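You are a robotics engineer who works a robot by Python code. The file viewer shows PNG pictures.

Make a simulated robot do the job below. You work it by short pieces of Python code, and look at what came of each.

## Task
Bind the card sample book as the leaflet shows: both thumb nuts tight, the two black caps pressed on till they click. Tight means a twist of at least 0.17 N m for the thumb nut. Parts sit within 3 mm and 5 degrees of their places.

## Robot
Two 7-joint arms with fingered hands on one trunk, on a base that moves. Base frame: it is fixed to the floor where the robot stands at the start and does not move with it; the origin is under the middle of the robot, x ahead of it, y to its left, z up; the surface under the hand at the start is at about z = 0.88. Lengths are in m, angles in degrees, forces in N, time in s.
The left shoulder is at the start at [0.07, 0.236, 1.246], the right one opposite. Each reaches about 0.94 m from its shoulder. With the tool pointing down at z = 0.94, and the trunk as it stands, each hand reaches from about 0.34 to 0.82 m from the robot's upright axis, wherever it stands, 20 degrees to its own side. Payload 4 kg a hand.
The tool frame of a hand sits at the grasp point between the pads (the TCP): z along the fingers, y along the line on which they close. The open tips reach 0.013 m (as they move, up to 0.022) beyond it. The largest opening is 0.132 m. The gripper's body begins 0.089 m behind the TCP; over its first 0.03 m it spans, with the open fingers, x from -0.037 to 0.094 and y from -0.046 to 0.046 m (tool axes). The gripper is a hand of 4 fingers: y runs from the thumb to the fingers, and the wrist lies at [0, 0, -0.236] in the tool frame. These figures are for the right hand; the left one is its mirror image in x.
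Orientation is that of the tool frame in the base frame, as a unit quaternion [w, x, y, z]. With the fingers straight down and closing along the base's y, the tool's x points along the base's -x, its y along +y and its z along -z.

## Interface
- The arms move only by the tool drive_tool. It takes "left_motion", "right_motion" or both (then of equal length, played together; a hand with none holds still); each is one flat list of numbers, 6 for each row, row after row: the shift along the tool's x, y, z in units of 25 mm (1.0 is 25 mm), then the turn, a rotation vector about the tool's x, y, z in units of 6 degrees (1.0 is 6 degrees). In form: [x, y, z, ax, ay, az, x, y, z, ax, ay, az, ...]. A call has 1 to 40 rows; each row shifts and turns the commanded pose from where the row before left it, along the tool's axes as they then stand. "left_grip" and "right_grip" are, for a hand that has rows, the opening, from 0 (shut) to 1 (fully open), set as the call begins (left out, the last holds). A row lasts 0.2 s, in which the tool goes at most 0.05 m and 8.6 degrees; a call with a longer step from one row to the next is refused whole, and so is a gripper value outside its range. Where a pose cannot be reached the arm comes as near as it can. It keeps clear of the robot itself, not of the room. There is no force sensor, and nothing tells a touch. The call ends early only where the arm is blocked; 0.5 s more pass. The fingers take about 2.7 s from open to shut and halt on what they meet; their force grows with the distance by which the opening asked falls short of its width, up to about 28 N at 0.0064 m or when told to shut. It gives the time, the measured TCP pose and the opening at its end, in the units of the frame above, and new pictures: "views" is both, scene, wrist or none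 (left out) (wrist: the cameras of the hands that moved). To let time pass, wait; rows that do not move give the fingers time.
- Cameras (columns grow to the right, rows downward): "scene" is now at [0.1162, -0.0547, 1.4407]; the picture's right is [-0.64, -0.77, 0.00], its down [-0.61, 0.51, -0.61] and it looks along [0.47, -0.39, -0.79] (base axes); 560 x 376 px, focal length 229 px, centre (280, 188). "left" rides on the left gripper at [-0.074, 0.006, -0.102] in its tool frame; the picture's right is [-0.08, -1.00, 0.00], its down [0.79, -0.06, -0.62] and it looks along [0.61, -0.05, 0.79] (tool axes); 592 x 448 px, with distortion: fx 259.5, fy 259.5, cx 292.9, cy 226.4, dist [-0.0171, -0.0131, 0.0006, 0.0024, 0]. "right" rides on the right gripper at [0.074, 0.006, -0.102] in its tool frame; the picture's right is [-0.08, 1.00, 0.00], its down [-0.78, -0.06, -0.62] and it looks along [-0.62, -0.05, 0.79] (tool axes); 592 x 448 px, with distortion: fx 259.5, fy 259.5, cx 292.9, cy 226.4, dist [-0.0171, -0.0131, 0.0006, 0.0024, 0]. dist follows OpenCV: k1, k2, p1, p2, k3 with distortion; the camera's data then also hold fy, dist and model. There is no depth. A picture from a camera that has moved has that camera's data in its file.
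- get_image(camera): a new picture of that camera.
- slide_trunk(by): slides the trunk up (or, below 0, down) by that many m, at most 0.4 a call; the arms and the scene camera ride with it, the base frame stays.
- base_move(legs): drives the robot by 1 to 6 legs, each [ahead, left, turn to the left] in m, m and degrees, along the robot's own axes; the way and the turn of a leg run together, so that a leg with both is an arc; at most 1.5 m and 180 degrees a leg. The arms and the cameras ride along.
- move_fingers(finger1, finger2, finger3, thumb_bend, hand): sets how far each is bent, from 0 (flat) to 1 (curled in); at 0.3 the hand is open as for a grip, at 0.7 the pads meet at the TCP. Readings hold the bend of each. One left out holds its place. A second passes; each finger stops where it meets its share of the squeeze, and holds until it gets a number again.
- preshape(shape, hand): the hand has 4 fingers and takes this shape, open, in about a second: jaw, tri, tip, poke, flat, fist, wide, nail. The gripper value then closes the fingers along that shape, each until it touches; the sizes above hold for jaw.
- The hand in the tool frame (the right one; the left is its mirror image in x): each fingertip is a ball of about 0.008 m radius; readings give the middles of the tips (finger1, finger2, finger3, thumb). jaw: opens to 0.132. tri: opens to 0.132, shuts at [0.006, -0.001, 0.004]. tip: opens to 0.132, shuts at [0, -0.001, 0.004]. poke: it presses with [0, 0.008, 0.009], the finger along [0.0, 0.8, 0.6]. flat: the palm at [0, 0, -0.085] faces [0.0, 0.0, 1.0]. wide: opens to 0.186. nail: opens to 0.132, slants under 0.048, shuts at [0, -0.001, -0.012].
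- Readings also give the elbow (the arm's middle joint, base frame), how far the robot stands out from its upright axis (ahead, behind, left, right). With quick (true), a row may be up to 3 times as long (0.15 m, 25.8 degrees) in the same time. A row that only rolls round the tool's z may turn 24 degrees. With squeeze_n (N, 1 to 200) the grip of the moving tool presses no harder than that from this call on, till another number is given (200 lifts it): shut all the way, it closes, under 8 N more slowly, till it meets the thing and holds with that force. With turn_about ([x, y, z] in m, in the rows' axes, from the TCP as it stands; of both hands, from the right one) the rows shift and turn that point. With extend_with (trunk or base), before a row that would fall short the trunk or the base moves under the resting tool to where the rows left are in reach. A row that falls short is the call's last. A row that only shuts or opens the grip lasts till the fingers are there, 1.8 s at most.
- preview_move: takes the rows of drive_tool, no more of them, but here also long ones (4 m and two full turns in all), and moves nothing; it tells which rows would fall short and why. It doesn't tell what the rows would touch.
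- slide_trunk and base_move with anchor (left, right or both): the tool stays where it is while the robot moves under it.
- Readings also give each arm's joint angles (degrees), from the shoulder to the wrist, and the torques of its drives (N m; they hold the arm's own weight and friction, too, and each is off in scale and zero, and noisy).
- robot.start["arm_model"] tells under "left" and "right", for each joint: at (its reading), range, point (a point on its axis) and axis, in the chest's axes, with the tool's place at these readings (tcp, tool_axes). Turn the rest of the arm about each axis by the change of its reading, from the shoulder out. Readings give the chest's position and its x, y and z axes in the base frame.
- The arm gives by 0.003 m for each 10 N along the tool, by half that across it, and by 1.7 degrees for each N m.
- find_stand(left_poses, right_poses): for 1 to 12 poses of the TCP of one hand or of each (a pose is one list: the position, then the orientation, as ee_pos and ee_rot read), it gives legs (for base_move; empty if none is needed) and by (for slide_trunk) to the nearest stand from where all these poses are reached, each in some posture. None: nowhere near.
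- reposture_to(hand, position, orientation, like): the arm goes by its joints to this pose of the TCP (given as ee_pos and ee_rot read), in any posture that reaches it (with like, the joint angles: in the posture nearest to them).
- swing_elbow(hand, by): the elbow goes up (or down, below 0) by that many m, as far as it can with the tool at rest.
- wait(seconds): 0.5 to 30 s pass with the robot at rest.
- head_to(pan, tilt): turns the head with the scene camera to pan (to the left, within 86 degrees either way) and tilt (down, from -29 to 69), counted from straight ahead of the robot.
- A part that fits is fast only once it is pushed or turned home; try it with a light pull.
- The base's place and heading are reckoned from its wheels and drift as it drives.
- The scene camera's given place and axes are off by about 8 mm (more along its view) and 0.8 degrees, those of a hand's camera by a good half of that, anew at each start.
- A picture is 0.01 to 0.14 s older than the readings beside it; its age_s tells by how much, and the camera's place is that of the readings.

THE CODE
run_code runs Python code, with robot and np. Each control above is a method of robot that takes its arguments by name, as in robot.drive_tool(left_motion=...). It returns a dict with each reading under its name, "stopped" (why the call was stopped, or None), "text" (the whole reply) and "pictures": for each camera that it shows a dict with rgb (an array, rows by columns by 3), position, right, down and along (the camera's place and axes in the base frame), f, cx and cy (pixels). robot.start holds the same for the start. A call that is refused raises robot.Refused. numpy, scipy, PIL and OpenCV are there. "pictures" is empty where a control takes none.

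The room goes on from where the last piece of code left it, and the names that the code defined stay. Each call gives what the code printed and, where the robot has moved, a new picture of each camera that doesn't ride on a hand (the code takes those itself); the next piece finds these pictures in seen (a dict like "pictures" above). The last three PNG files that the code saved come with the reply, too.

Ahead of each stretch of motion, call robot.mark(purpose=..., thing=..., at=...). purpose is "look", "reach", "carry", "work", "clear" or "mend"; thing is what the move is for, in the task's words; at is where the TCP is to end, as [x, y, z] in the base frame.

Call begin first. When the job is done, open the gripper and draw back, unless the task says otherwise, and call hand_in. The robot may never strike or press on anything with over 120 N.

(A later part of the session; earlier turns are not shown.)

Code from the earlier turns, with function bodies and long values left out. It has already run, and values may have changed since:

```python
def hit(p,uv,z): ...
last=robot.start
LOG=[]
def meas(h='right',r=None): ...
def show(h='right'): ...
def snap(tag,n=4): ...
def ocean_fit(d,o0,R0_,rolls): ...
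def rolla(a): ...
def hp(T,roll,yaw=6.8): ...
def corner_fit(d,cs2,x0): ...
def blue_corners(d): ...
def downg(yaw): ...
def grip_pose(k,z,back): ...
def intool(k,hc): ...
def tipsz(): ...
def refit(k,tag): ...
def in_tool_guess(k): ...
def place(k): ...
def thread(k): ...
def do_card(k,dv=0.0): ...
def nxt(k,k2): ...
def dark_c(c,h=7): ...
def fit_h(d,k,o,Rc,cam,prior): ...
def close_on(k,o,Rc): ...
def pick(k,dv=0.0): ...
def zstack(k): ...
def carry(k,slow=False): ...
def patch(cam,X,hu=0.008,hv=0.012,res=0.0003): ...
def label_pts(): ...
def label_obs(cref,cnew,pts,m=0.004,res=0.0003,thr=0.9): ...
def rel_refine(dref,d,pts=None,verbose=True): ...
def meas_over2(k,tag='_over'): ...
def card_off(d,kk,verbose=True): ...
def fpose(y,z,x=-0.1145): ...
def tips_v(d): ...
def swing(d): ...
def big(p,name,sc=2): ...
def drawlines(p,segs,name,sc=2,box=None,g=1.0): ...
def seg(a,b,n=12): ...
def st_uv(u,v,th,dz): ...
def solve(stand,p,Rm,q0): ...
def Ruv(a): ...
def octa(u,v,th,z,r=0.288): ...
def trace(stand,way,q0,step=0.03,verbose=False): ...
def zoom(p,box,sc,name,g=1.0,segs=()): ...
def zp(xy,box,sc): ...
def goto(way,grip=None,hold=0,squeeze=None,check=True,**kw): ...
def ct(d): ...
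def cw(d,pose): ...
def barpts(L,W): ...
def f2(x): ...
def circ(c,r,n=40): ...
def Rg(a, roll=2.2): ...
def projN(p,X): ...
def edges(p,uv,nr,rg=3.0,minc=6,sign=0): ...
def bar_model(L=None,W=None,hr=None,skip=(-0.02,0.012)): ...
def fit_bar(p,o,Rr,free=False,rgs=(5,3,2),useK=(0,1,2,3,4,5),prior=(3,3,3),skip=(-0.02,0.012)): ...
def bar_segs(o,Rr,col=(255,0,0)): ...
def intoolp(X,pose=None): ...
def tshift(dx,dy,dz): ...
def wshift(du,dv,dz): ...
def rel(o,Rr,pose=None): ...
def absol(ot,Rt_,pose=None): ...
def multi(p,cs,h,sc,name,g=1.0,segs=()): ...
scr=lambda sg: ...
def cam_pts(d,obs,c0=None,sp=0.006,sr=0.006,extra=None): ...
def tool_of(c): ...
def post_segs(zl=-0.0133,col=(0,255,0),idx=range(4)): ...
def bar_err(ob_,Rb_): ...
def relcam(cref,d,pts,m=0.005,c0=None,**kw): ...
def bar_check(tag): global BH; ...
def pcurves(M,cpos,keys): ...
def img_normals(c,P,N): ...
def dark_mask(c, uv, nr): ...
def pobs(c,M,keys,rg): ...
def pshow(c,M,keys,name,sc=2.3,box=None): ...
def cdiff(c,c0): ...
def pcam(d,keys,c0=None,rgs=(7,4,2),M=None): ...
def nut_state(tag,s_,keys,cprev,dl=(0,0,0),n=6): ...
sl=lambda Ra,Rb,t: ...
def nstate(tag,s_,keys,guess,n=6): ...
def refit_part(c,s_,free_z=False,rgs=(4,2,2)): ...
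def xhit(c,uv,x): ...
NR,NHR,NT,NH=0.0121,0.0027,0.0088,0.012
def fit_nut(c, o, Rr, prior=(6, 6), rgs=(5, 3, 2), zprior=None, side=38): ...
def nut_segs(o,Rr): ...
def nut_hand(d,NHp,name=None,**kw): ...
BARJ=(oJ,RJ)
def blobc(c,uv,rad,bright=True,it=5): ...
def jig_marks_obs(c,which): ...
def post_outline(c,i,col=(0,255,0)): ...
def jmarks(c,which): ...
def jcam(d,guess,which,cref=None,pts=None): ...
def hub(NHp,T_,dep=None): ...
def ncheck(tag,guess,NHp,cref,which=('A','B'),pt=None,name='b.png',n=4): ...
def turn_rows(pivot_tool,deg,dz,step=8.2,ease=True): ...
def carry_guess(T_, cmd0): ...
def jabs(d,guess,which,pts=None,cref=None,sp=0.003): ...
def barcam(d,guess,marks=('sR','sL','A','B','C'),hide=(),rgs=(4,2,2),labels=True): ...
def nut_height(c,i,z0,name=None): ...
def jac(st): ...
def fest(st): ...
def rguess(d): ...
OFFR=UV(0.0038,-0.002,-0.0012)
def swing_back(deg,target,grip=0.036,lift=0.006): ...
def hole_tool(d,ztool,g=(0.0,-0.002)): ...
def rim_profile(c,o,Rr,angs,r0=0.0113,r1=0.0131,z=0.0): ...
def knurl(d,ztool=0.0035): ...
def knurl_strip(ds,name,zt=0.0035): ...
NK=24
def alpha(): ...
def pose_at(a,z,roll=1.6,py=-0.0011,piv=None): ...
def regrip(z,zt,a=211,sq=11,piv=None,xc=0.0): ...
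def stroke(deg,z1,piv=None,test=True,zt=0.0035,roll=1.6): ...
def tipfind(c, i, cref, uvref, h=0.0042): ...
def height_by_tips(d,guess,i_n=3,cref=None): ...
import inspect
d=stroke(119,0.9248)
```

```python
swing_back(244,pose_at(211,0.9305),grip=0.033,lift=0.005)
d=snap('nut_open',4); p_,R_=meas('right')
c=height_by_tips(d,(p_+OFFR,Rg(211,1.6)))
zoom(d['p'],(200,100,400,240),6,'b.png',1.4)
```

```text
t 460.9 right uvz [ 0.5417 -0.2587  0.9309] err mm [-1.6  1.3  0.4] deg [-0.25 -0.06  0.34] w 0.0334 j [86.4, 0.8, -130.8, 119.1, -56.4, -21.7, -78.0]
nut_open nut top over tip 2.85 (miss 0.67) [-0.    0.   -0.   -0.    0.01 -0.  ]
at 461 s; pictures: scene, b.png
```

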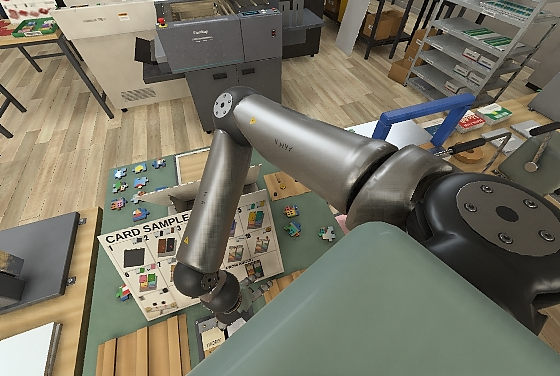

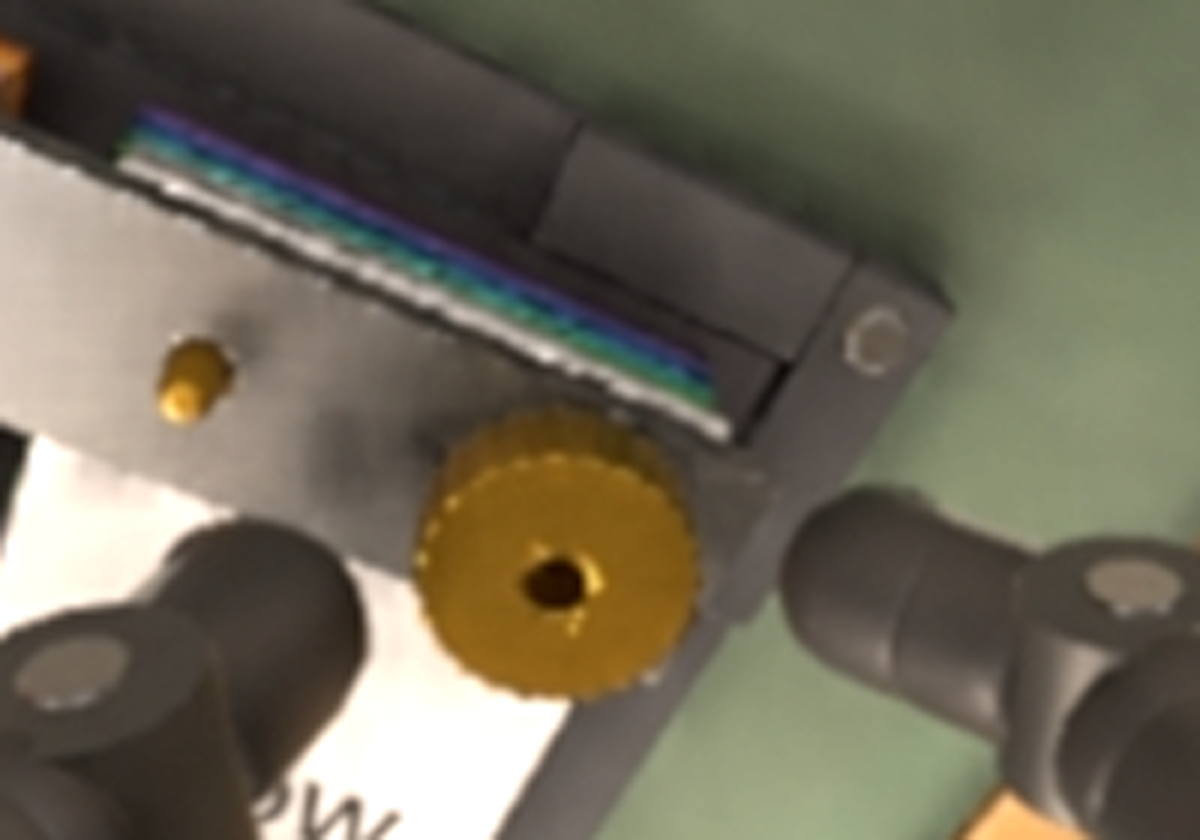

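```python
d=regrip(0.9247,0.0035,sq=16,xc=-0.0002)
zoom(d['p'],(200,130,400,260),6,'c.png',1.4)
d=stroke(125,0.9245)
```

```text
t 463.1 right uvz [ 0.5425 -0.2602  0.9261] err mm [-0.7 -0.1  1.4] deg [-0.21 -0.17  0.11] w 0.0204 j [85.6, 0.7, -131.2, 118.1, -55.9, -22.1, -78.6]
(array([-0.0013, -0.0026,  0.0035]), array([292.7079, 203.6377])) [17.02, -1.64, 6.15, 4.31, -0.56, 0.09, 0.08] [ 1.4966 -1.1952 -0.9383]
t 466.7 right uvz [ 0.5419 -0.2594  0.9272] err mm [ 0.1 -0.2  2.7] deg [-0.08  0.26  0.24] w 0.0195 j [73.6, 12.5, -117.4, 117.1, -68.1, -26.6, 29.6]
[17.93, -1.2, 7.81, 3.79, -0.56, -0.48, 0.14] [ 3.3 -0.1  2.1]
[17.46, -2.2, 7.55, 4.12, -0.23, -0.36, 0.09] [2.  0.5 0.6] 86
[(-2.1, 2.3), (4.7, 2.5), (0.7, 0.7), (-3.2, 0.2)] [295.8 203.5]
[(-2.6, 2.8), (5.8, 1.2), (-0.0, 1.0), (-3.8, 0.5)] [295.6 203.2]
at 467 s; pictures: scene, c.png, a.png, b.png
```

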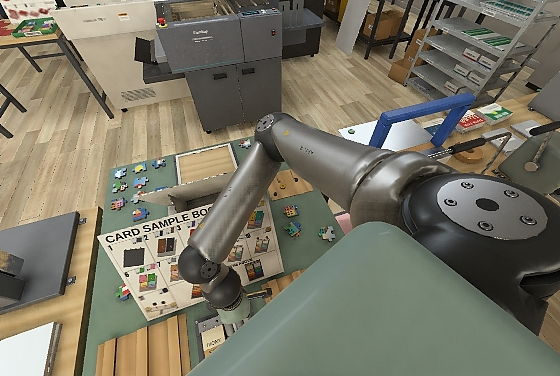

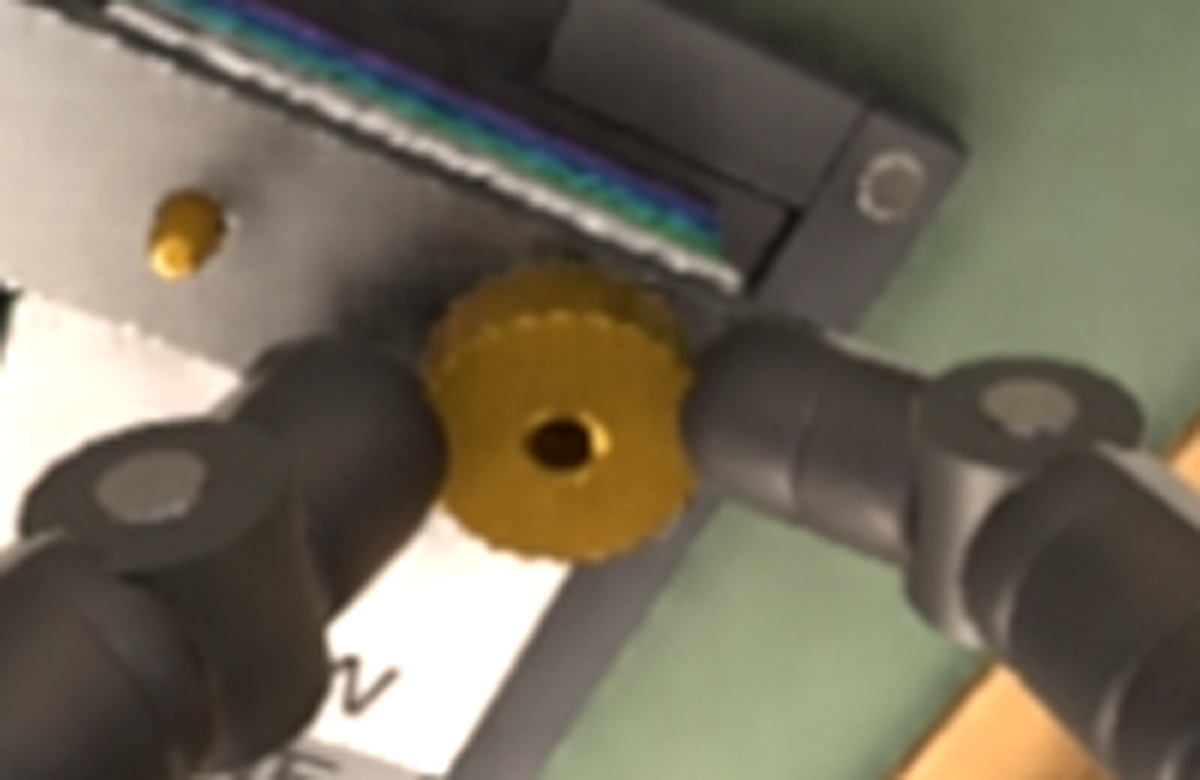

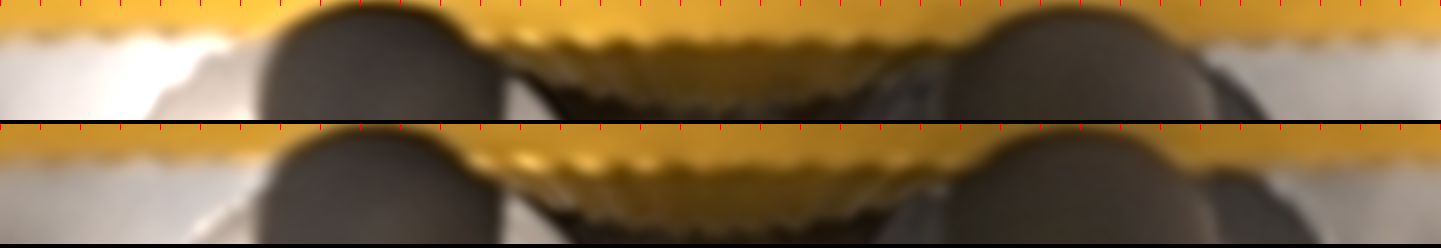

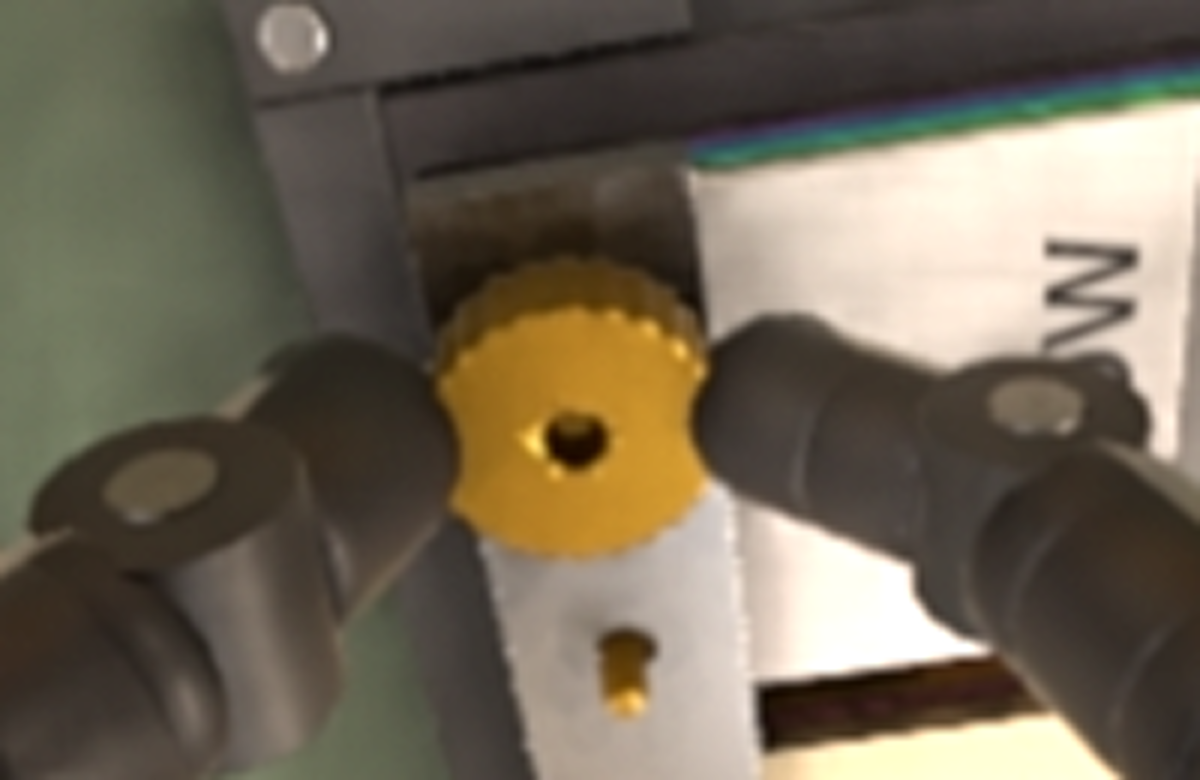

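```python
print(NK); d=stroke(119,0.9243)
```

```text
24
t 470.8 right uvz [ 0.5425 -0.2568  0.9264] err mm [-0.8  1.5  2.1] deg [-0.34  0.23 -0.43] w 0.0197 j [72.1, 12.5, -116.3, 118.5, -70.5, -30.8, 151.1]
[18.8, -1.05, 7.92, 4.17, -0.52, -0.64, 0.09] [3.6 0.2 3. ]
[17.29, -1.28, 7.46, 4.78, -0.81, -0.43, 0.15] [ 3.  -1.3  3.6] -33
[(0.9, 4.9), (-1.1, 1.2), (1.3, 3.5), (3.2, 2.4)] [294.4 201.7]
[(1.1, 5.3), (-2.0, 1.1), (1.1, 2.9), (3.2, 2.5)] [294.5 201.7]
at 471 s; pictures: scene, a.png, b.png
```

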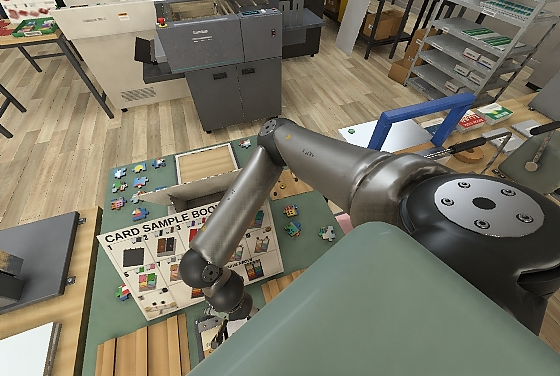

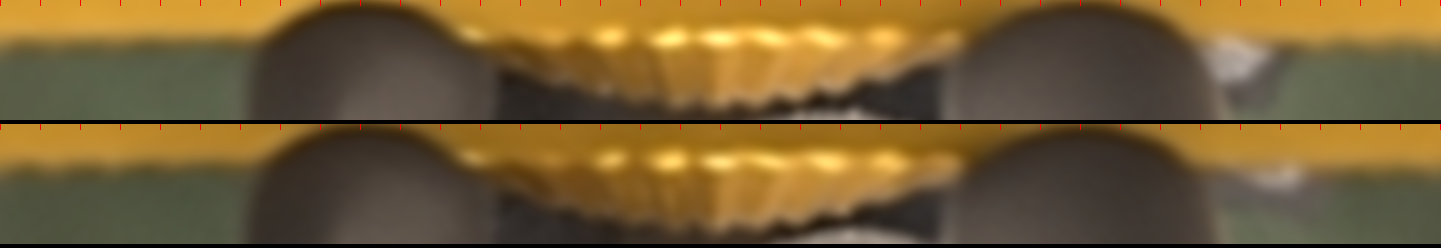

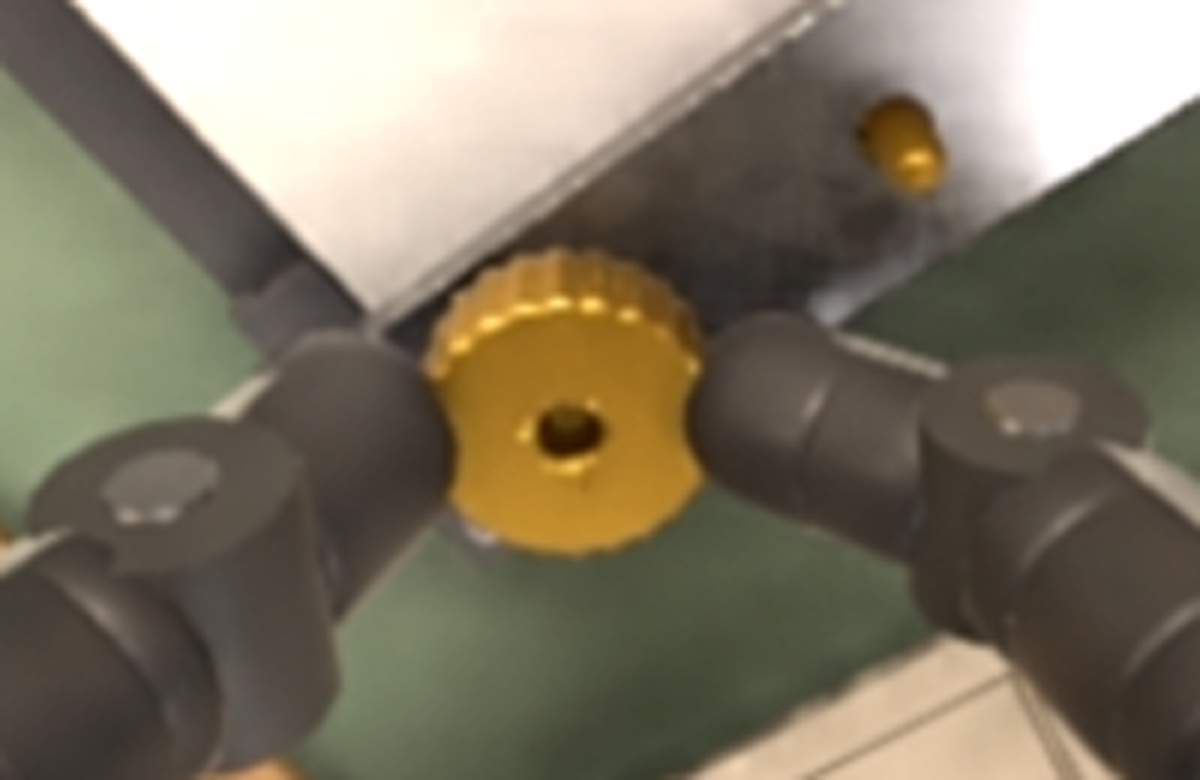

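```python
swing_back(244,pose_at(211,0.9300),grip=0.033,lift=0.005)
d=snap('nut_open',4); p_,R_=meas('right')
c=height_by_tips(d,(p_+OFFR,Rg(211,1.6)))
zoom(d['p'],(200,100,400,240),6,'b.png',1.4)
```

```text
t 475.5 right uvz [ 0.542  -0.2604  0.9322] err mm [-1.3 -0.4  2.2] deg [-0.27 -0.32  0.  ] w 0.033 j [85.2, 2.0, -129.2, 119.3, -58.5, -22.4, -78.1]
nut_open nut top over tip 2.40 (miss 0.73) [ 0.01  0.01 -0.03 -0.01  0.02  0.01]
at 476 s; pictures: scene, b.png
```

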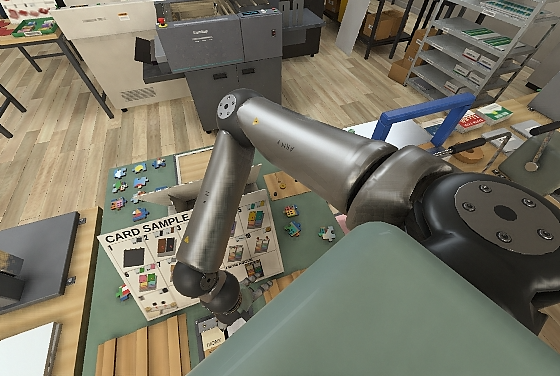

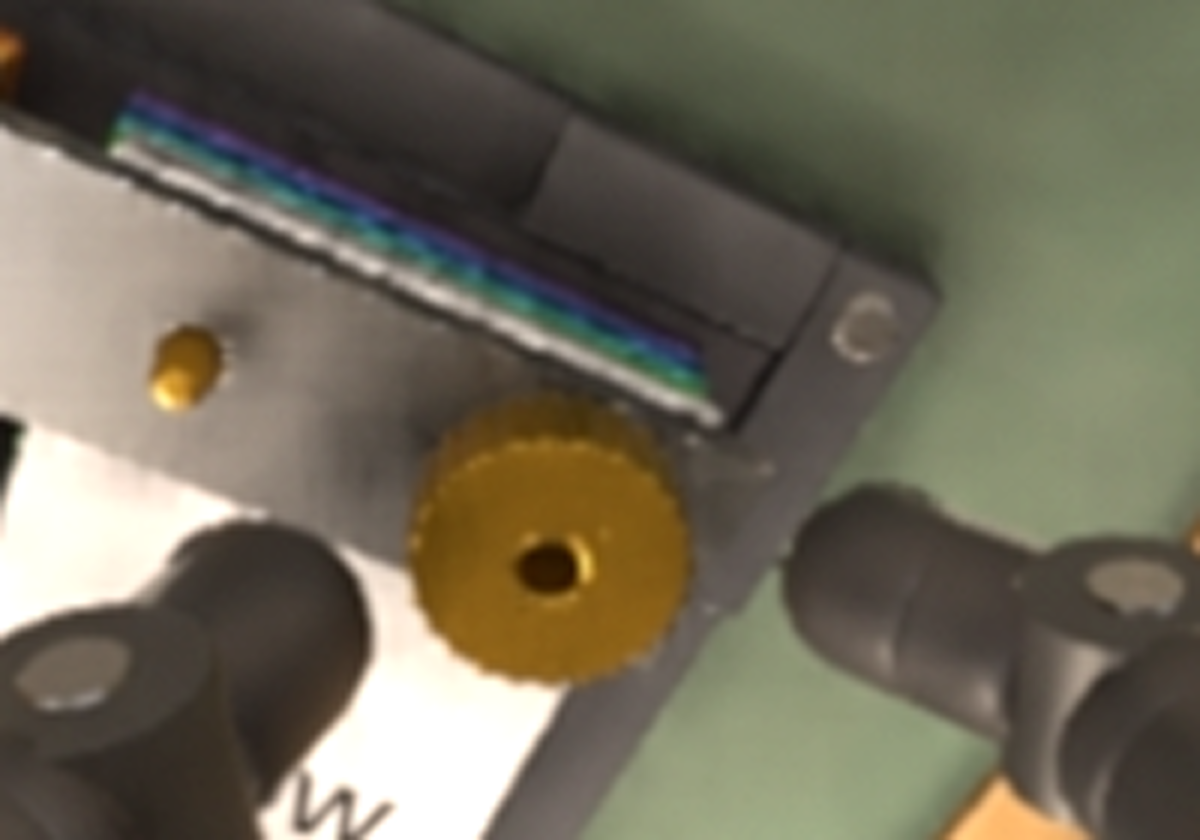

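```python
d=regrip(0.9243,0.0035,sq=16,xc=-0.0002)
zoom(d['p'],(200,130,400,260),6,'c.png',1.4)
d=stroke(125,0.9241)
```

```text
t 477.9 right uvz [ 0.5419 -0.2614  0.925 ] err mm [-1.2 -1.3  0.7] deg [-0.17 -0.28 -0.11] w 0.0201 j [84.3, 1.9, -129.8, 118.5, -58.0, -22.9, -78.7]
(array([ 0.0009, -0.0036,  0.0035]), array([290.3926, 200.0491])) [16.55, -2.31, 6.77, 4.37, -0.19, 0.01, 0.11] [ 0.7812 -0.0812 -1.2111]
t 481.5 right uvz [ 0.5403 -0.2578  0.9245] err mm [-1.5  1.5  0.4] deg [-0.08  0.26  0.08] w 0.0199 j [73.3, 12.3, -116.9, 117.2, -68.7, -26.8, 30.1]
[17.14, -0.93, 7.01, 4.32, -0.83, -0.18, 0.09] [ 2.6 -1.6  1.9]
[17.21, -0.98, 6.68, 4.64, -0.9, -0.12, 0.14] [ 2.4 -2.1  2. ] 86
[(-1.9, 2.1), (6.0, 2.0), (0.6, 0.7), (-4.4, 0.3)] [292.5 201.2]
[(-2.4, 2.6), (6.2, 1.2), (0.5, 1.1), (-2.5, 0.3)] [292.4 201. ]
at 482 s; pictures: scene, c.png, a.png, b.png
```

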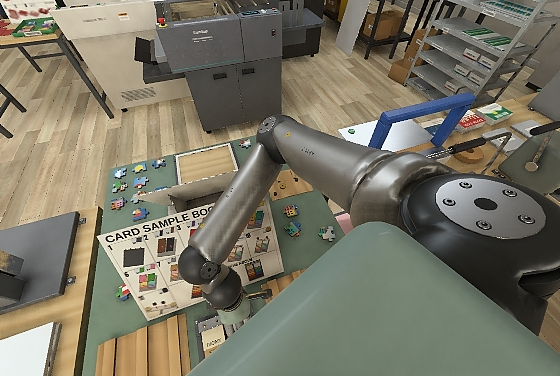

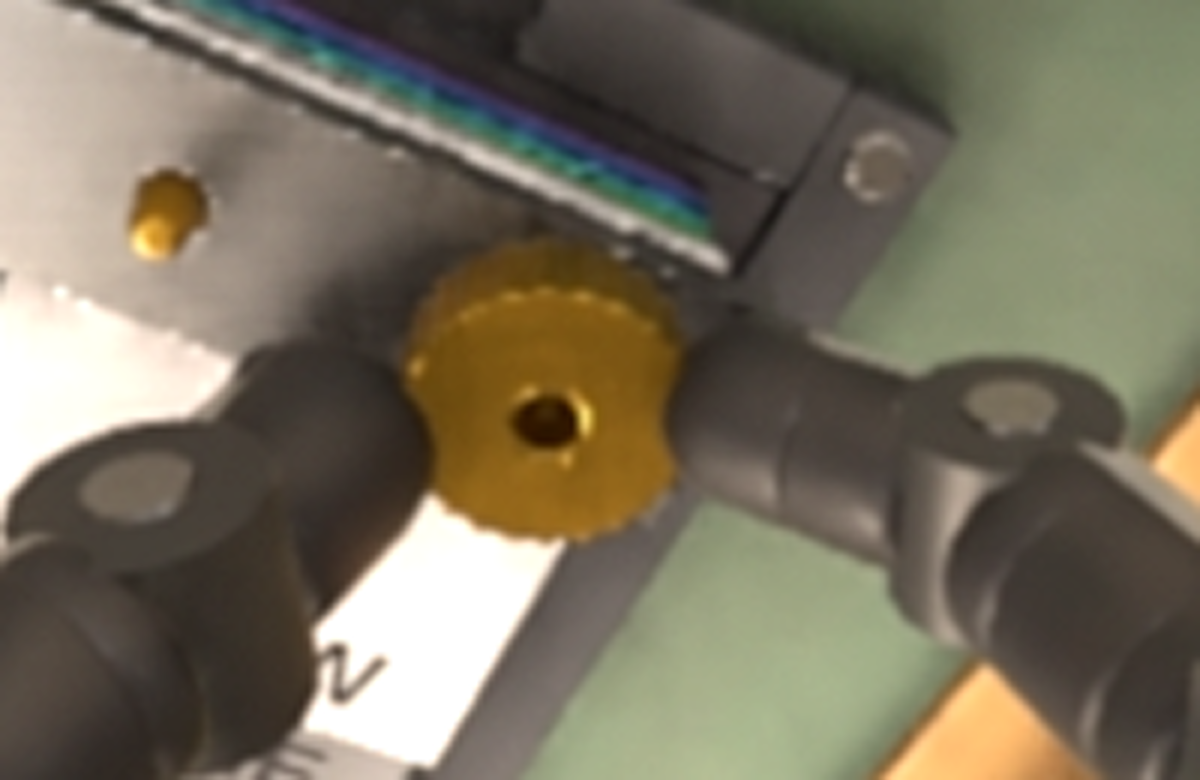

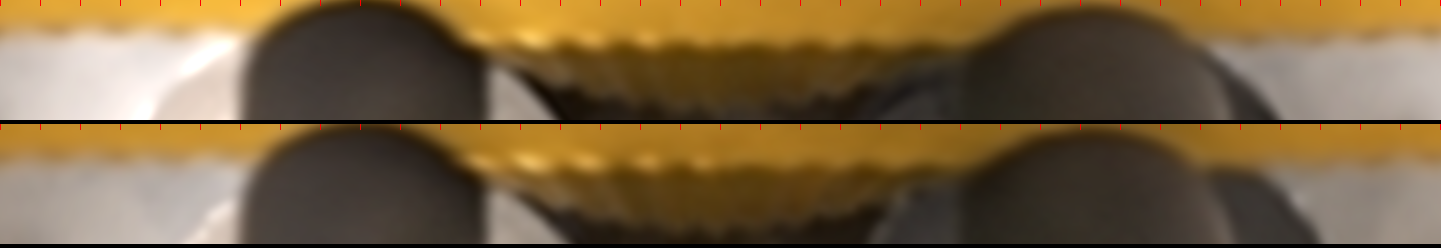

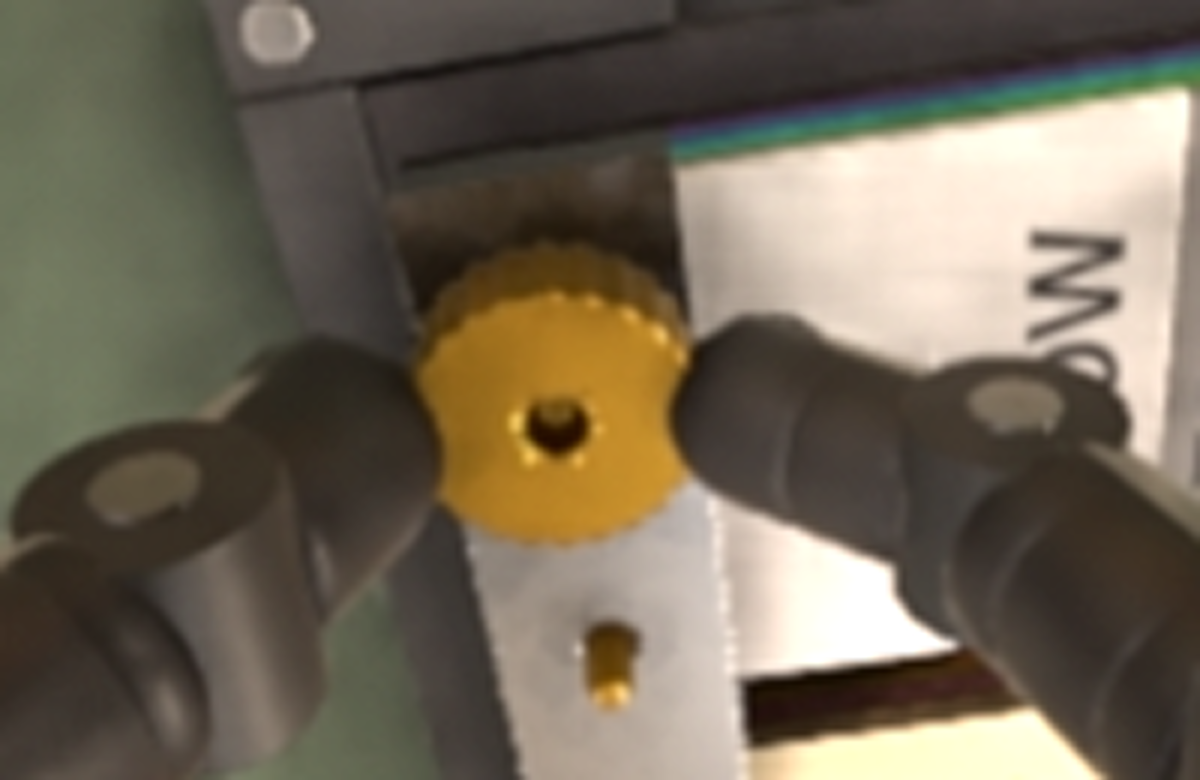

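```python
d=stroke(119,0.9240)
```

```text
t 485.9 right uvz [ 0.5428 -0.2555  0.9297] err mm [-0.4  2.8  5.7] deg [-0.27 -0.14  0.08] w 0.0179 j [71.3, 13.1, -114.7, 118.8, -72.4, -31.2, 150.8]
[12.32, -1.63, 3.85, 4.45, 0.01, 0.79, 0.19] [ -2.3  -1.4 -11.3]
[12.56, -0.98, 4.27, 4.06, -0.48, 0.43, 0.21] [-0.3 -2.  -9.4] -33
[(-3.4, 2.9), (5.9, 0.7), (-4.5, 2.3), (-2.2, 2.1)] [290.2 196.7]
Traceback (most recent call last):
  File "code252", line 15, in stroke
    for d in (da,db): print(knurl(d,zt),hole_tool(d,zt)[1].round(1))
                            ~~~~~^^^^^^
  File "code248", line 12, in knurl
    c=ct(d); o,_=hole_tool(d,ztool); Rr=Rot.from_euler('x',180,degrees=True); out_=[]
                 ~~~~~~~~~^^^^^^^^^
  File "code246", line 3, in hole_tool
    c=ct(d); uv=blobc(c,projN(c,np.array([g[0],g[1],ztool]))[0],4.5); return hit(c,uv,ztool),uv
                ~~~~~^^^^^^^^^^^^^^^^^^^^^^^^^^^^^^^^^^^^^^^^^^^^^^^
  File "code225", line 6, in blobc
    yy,xx=np.mgrid[y0-h:y0+h+1,x0-h:x0+h+1]; w=im[yy,xx]; r=np.hypot(xx-uv[0],yy-uv[1])
                                               ~~^^^^^^^
IndexError: index 9223372036854775799 is out of bounds for axis 0 with size 448
at 487 s; pictures: scene
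```

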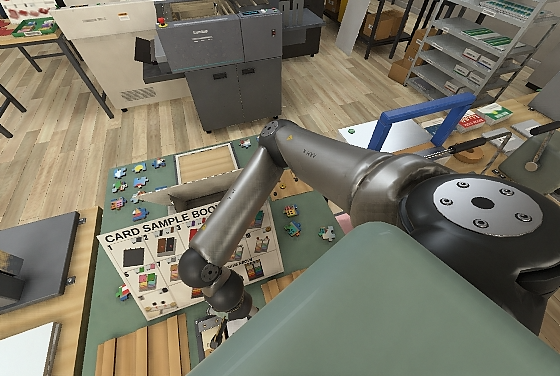

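```python
da,db=LOG[-2],LOG[-1]
zoom(da['p'],(200,130,400,260),6,'a.png',1.4); zoom(db['p'],(200,130,400,260),6,'b.png',1.4); big(db['p'],'c.png',2)
print(last['text'])
```

```text
time: 486.6
left_ee_pos: [0.5705, -0.0092, 1.3301]
left_ee_rot: [0.0, -0.069, 0.998, 0.0]
left_gripper_width: 0.1319
left_shape: jaw
left_bend: [0.3, 0.3, 0.3, 0.3]
left_fingertips: [[-0.0226, 0.0746, 0.0054], [0.0007, 0.0743, 0.0046], [0.0233, 0.0737, 0.0054], [-0.0003, -0.0761, 0.0035]]
left_joint angles: [155.3, 50.2, -134.8, 122.8, -79.6, 36.6, -120.0]
left_joint torques: [12.51, -10.19, 6.15, -3.36, -0.12, -0.11, 0.02]
left_elbow: [0.3197, 0.1446, 1.6535]
right_ee_pos: [0.4781, -0.3632, 0.9297]
right_ee_rot: [0.006, 0.383, 0.924, 0.012]
right_gripper_width: 0.0179
right_shape: tip
right_bend: [0.25, 0.69, 0.17, 0.65]
right_fingertips: [[0.0222, 0.079, 0.0027], [-0.0002, 0.0113, 0.0034], [-0.0228, 0.0849, 0.0015], [0.0001, -0.0135, 0.001]]
right_joint angles: [70.6, 13.3, -113.9, 118.8, -73.4, -31.7, 157.9]
right_joint torques: [12.56, -0.98, 4.27, 4.06, -0.48, 0.43, 0.21]
right_elbow: [0.6238, -0.5969, 1.3202]
right joints allow a turn about the tool's z of: [20.0, -340.0]
trunk travel left (down, up): [-0.925, 0.015]
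robot x, y, heading: [0.196, -0.3679, 7.8]
stands out: [0.521, 0.288, 0.572, 0.36]
chest position: [0.1999, -0.3635, 1.444]
chest axes: [[0.9904, 0.1379, -0.0026], [-0.1379, 0.9904, -0.0014], [0.0024, 0.0017, 1.0]]
head pan, tilt: [-39.8, 52.4]
at 487 s; pictures: a.png, b.png, c.png
```

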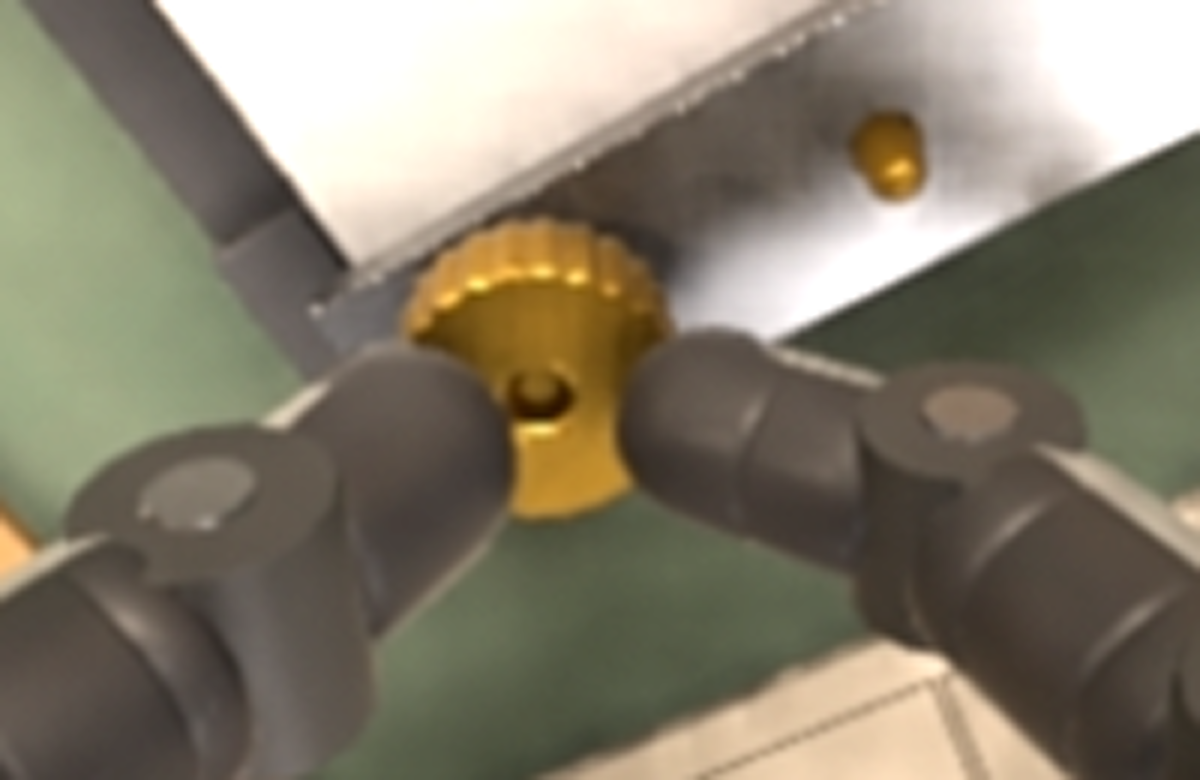

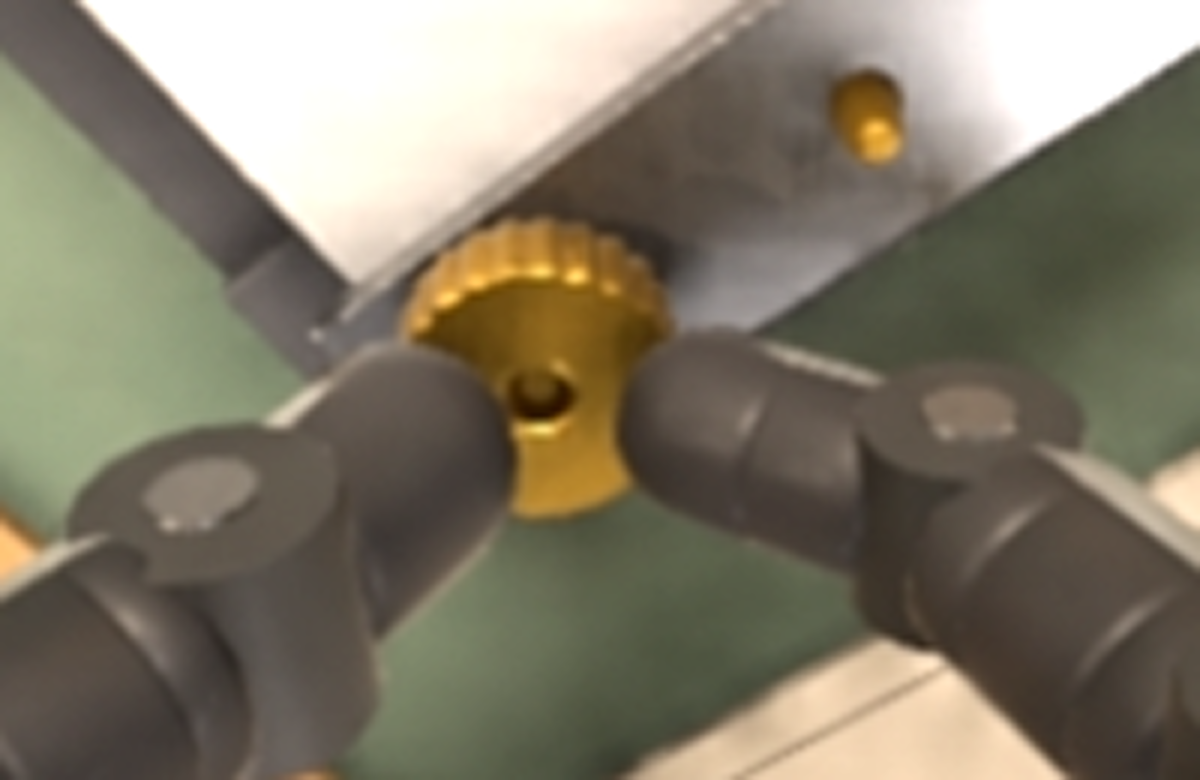

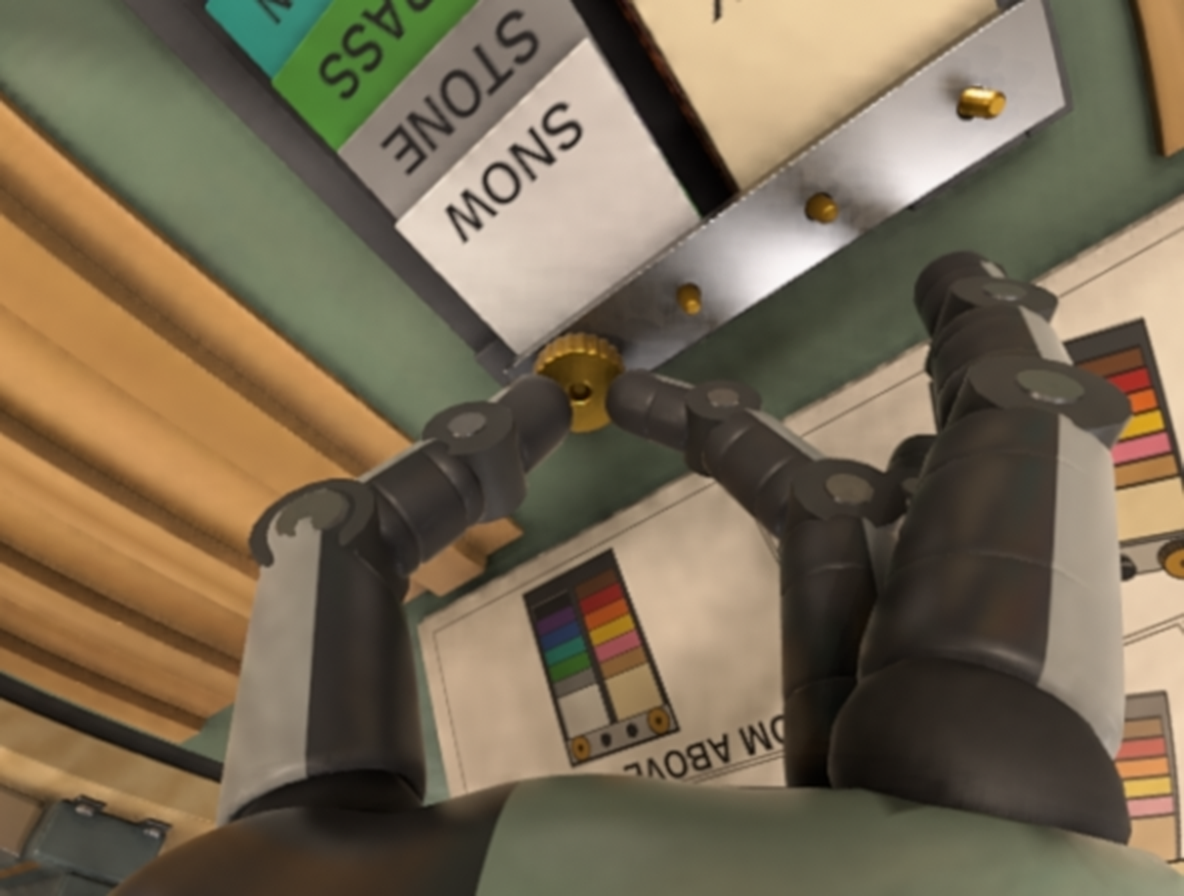

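```python
tests=[d for d in LOG if d['tag']=='nut_test']
dprev=tests[-3]; print(dprev['st']['time'],dprev['st']['right_ee_pos'],db['st']['right_ee_pos'])
big(dprev['p'],'a.png',2); big(db['p'],'b.png',2)
s=robot.get_image(camera='scene')['pictures']['scene']; zoom(s,(180,290,280,376),10,'c.png',1.2)
```

```text
471.3 [0.4772, -0.3641, 0.9263] [0.4781, -0.3632, 0.9297]
at 487 s; pictures: a.png, b.png, c.png
```

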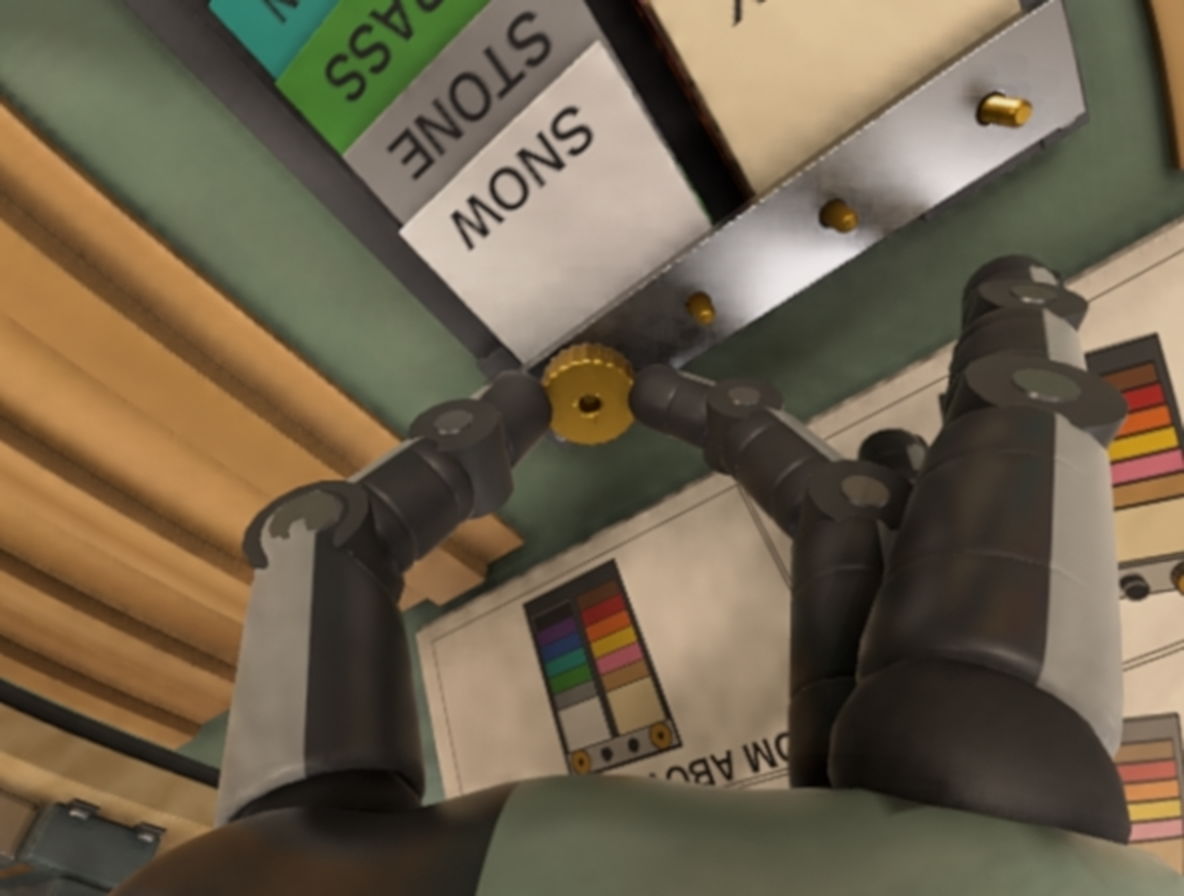

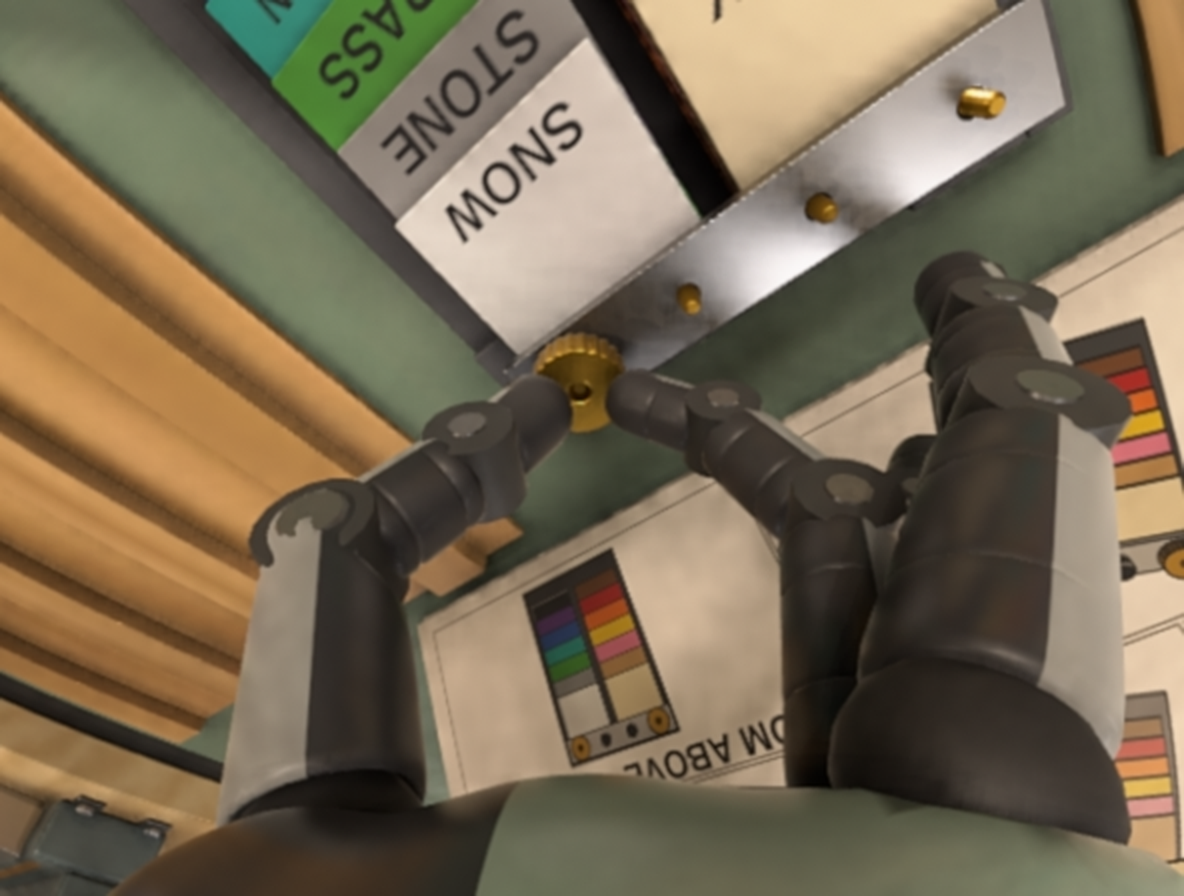

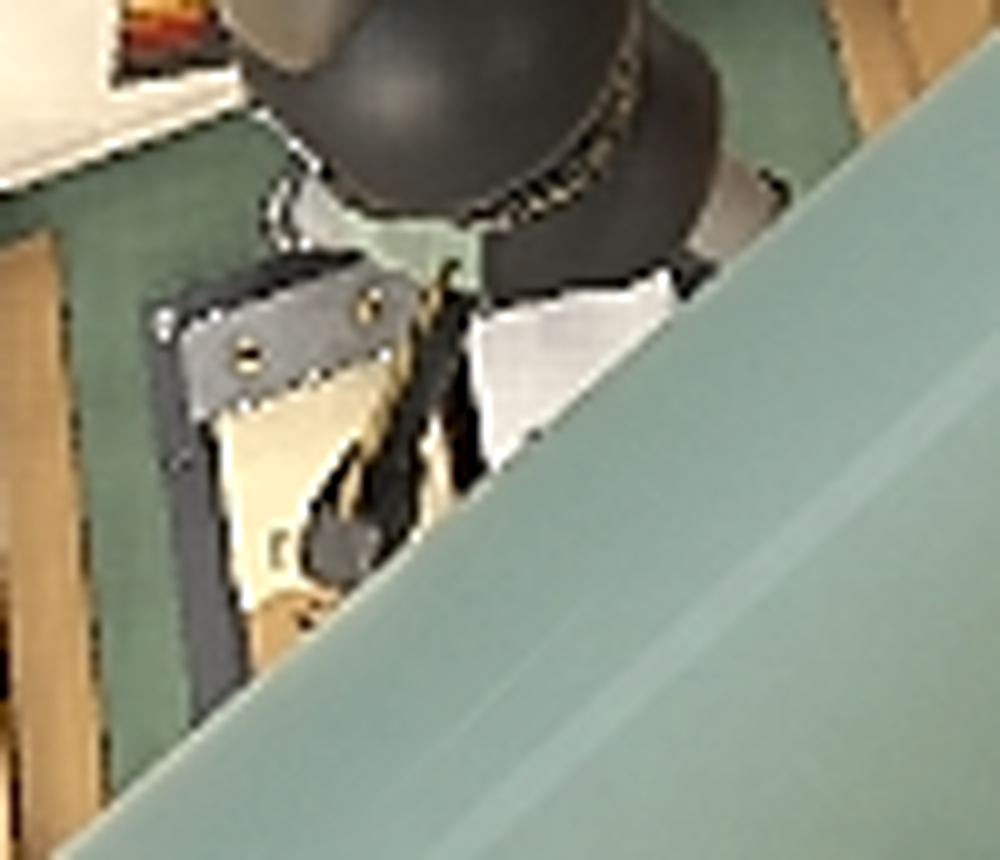

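```python
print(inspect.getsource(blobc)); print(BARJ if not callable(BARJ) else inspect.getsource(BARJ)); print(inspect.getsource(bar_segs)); print(NT)
def hole_tool(d,ztool,g=(0.0,-0.0025)):
    c=ct(d); im=np.asarray(c['rgb'],float).sum(-1); u0=projN(c,np.array([g[0],g[1],ztool]))[0]
    x0,y0=int(round(u0[0])),int(round(u0[1])); sub=gaussian_filter(im,2.0)[y0-8:y0+9,x0-6:x0+7]; k=np.unravel_index(sub.argmin(),sub.shape)
    uv=blobc(c,np.array([x0-6+k[1],y0-8+k[0]],float),4.5); return hit(c,uv,ztool),uv
from scipy.ndimage import gaussian_filter
for d in (da,db):
    print(hole_tool(d,0.008),knurl(d,0.008))
knurl_strip([da,db],'a.png',0.008)
```

```text
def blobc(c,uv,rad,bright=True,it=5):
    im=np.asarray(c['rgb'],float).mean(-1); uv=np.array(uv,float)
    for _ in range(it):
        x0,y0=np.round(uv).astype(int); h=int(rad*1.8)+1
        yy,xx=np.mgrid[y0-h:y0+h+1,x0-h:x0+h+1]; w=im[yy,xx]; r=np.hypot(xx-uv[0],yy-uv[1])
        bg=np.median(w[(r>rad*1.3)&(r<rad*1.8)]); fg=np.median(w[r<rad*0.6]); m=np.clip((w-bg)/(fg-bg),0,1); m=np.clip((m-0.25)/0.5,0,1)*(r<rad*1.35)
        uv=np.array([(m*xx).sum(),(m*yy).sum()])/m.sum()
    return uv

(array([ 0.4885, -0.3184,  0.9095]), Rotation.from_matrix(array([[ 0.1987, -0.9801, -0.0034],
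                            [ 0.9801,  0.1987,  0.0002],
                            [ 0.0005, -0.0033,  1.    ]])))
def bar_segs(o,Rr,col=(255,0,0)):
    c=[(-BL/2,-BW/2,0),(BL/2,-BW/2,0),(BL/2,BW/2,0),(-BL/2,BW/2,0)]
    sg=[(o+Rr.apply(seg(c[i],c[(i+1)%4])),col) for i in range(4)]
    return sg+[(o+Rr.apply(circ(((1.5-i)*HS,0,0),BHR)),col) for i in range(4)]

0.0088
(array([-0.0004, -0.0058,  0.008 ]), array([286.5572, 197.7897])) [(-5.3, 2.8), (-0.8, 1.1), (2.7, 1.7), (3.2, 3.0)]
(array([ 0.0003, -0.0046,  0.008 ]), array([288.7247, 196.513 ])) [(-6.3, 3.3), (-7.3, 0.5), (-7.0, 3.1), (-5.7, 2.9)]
at 487 s; pictures: a.png
```

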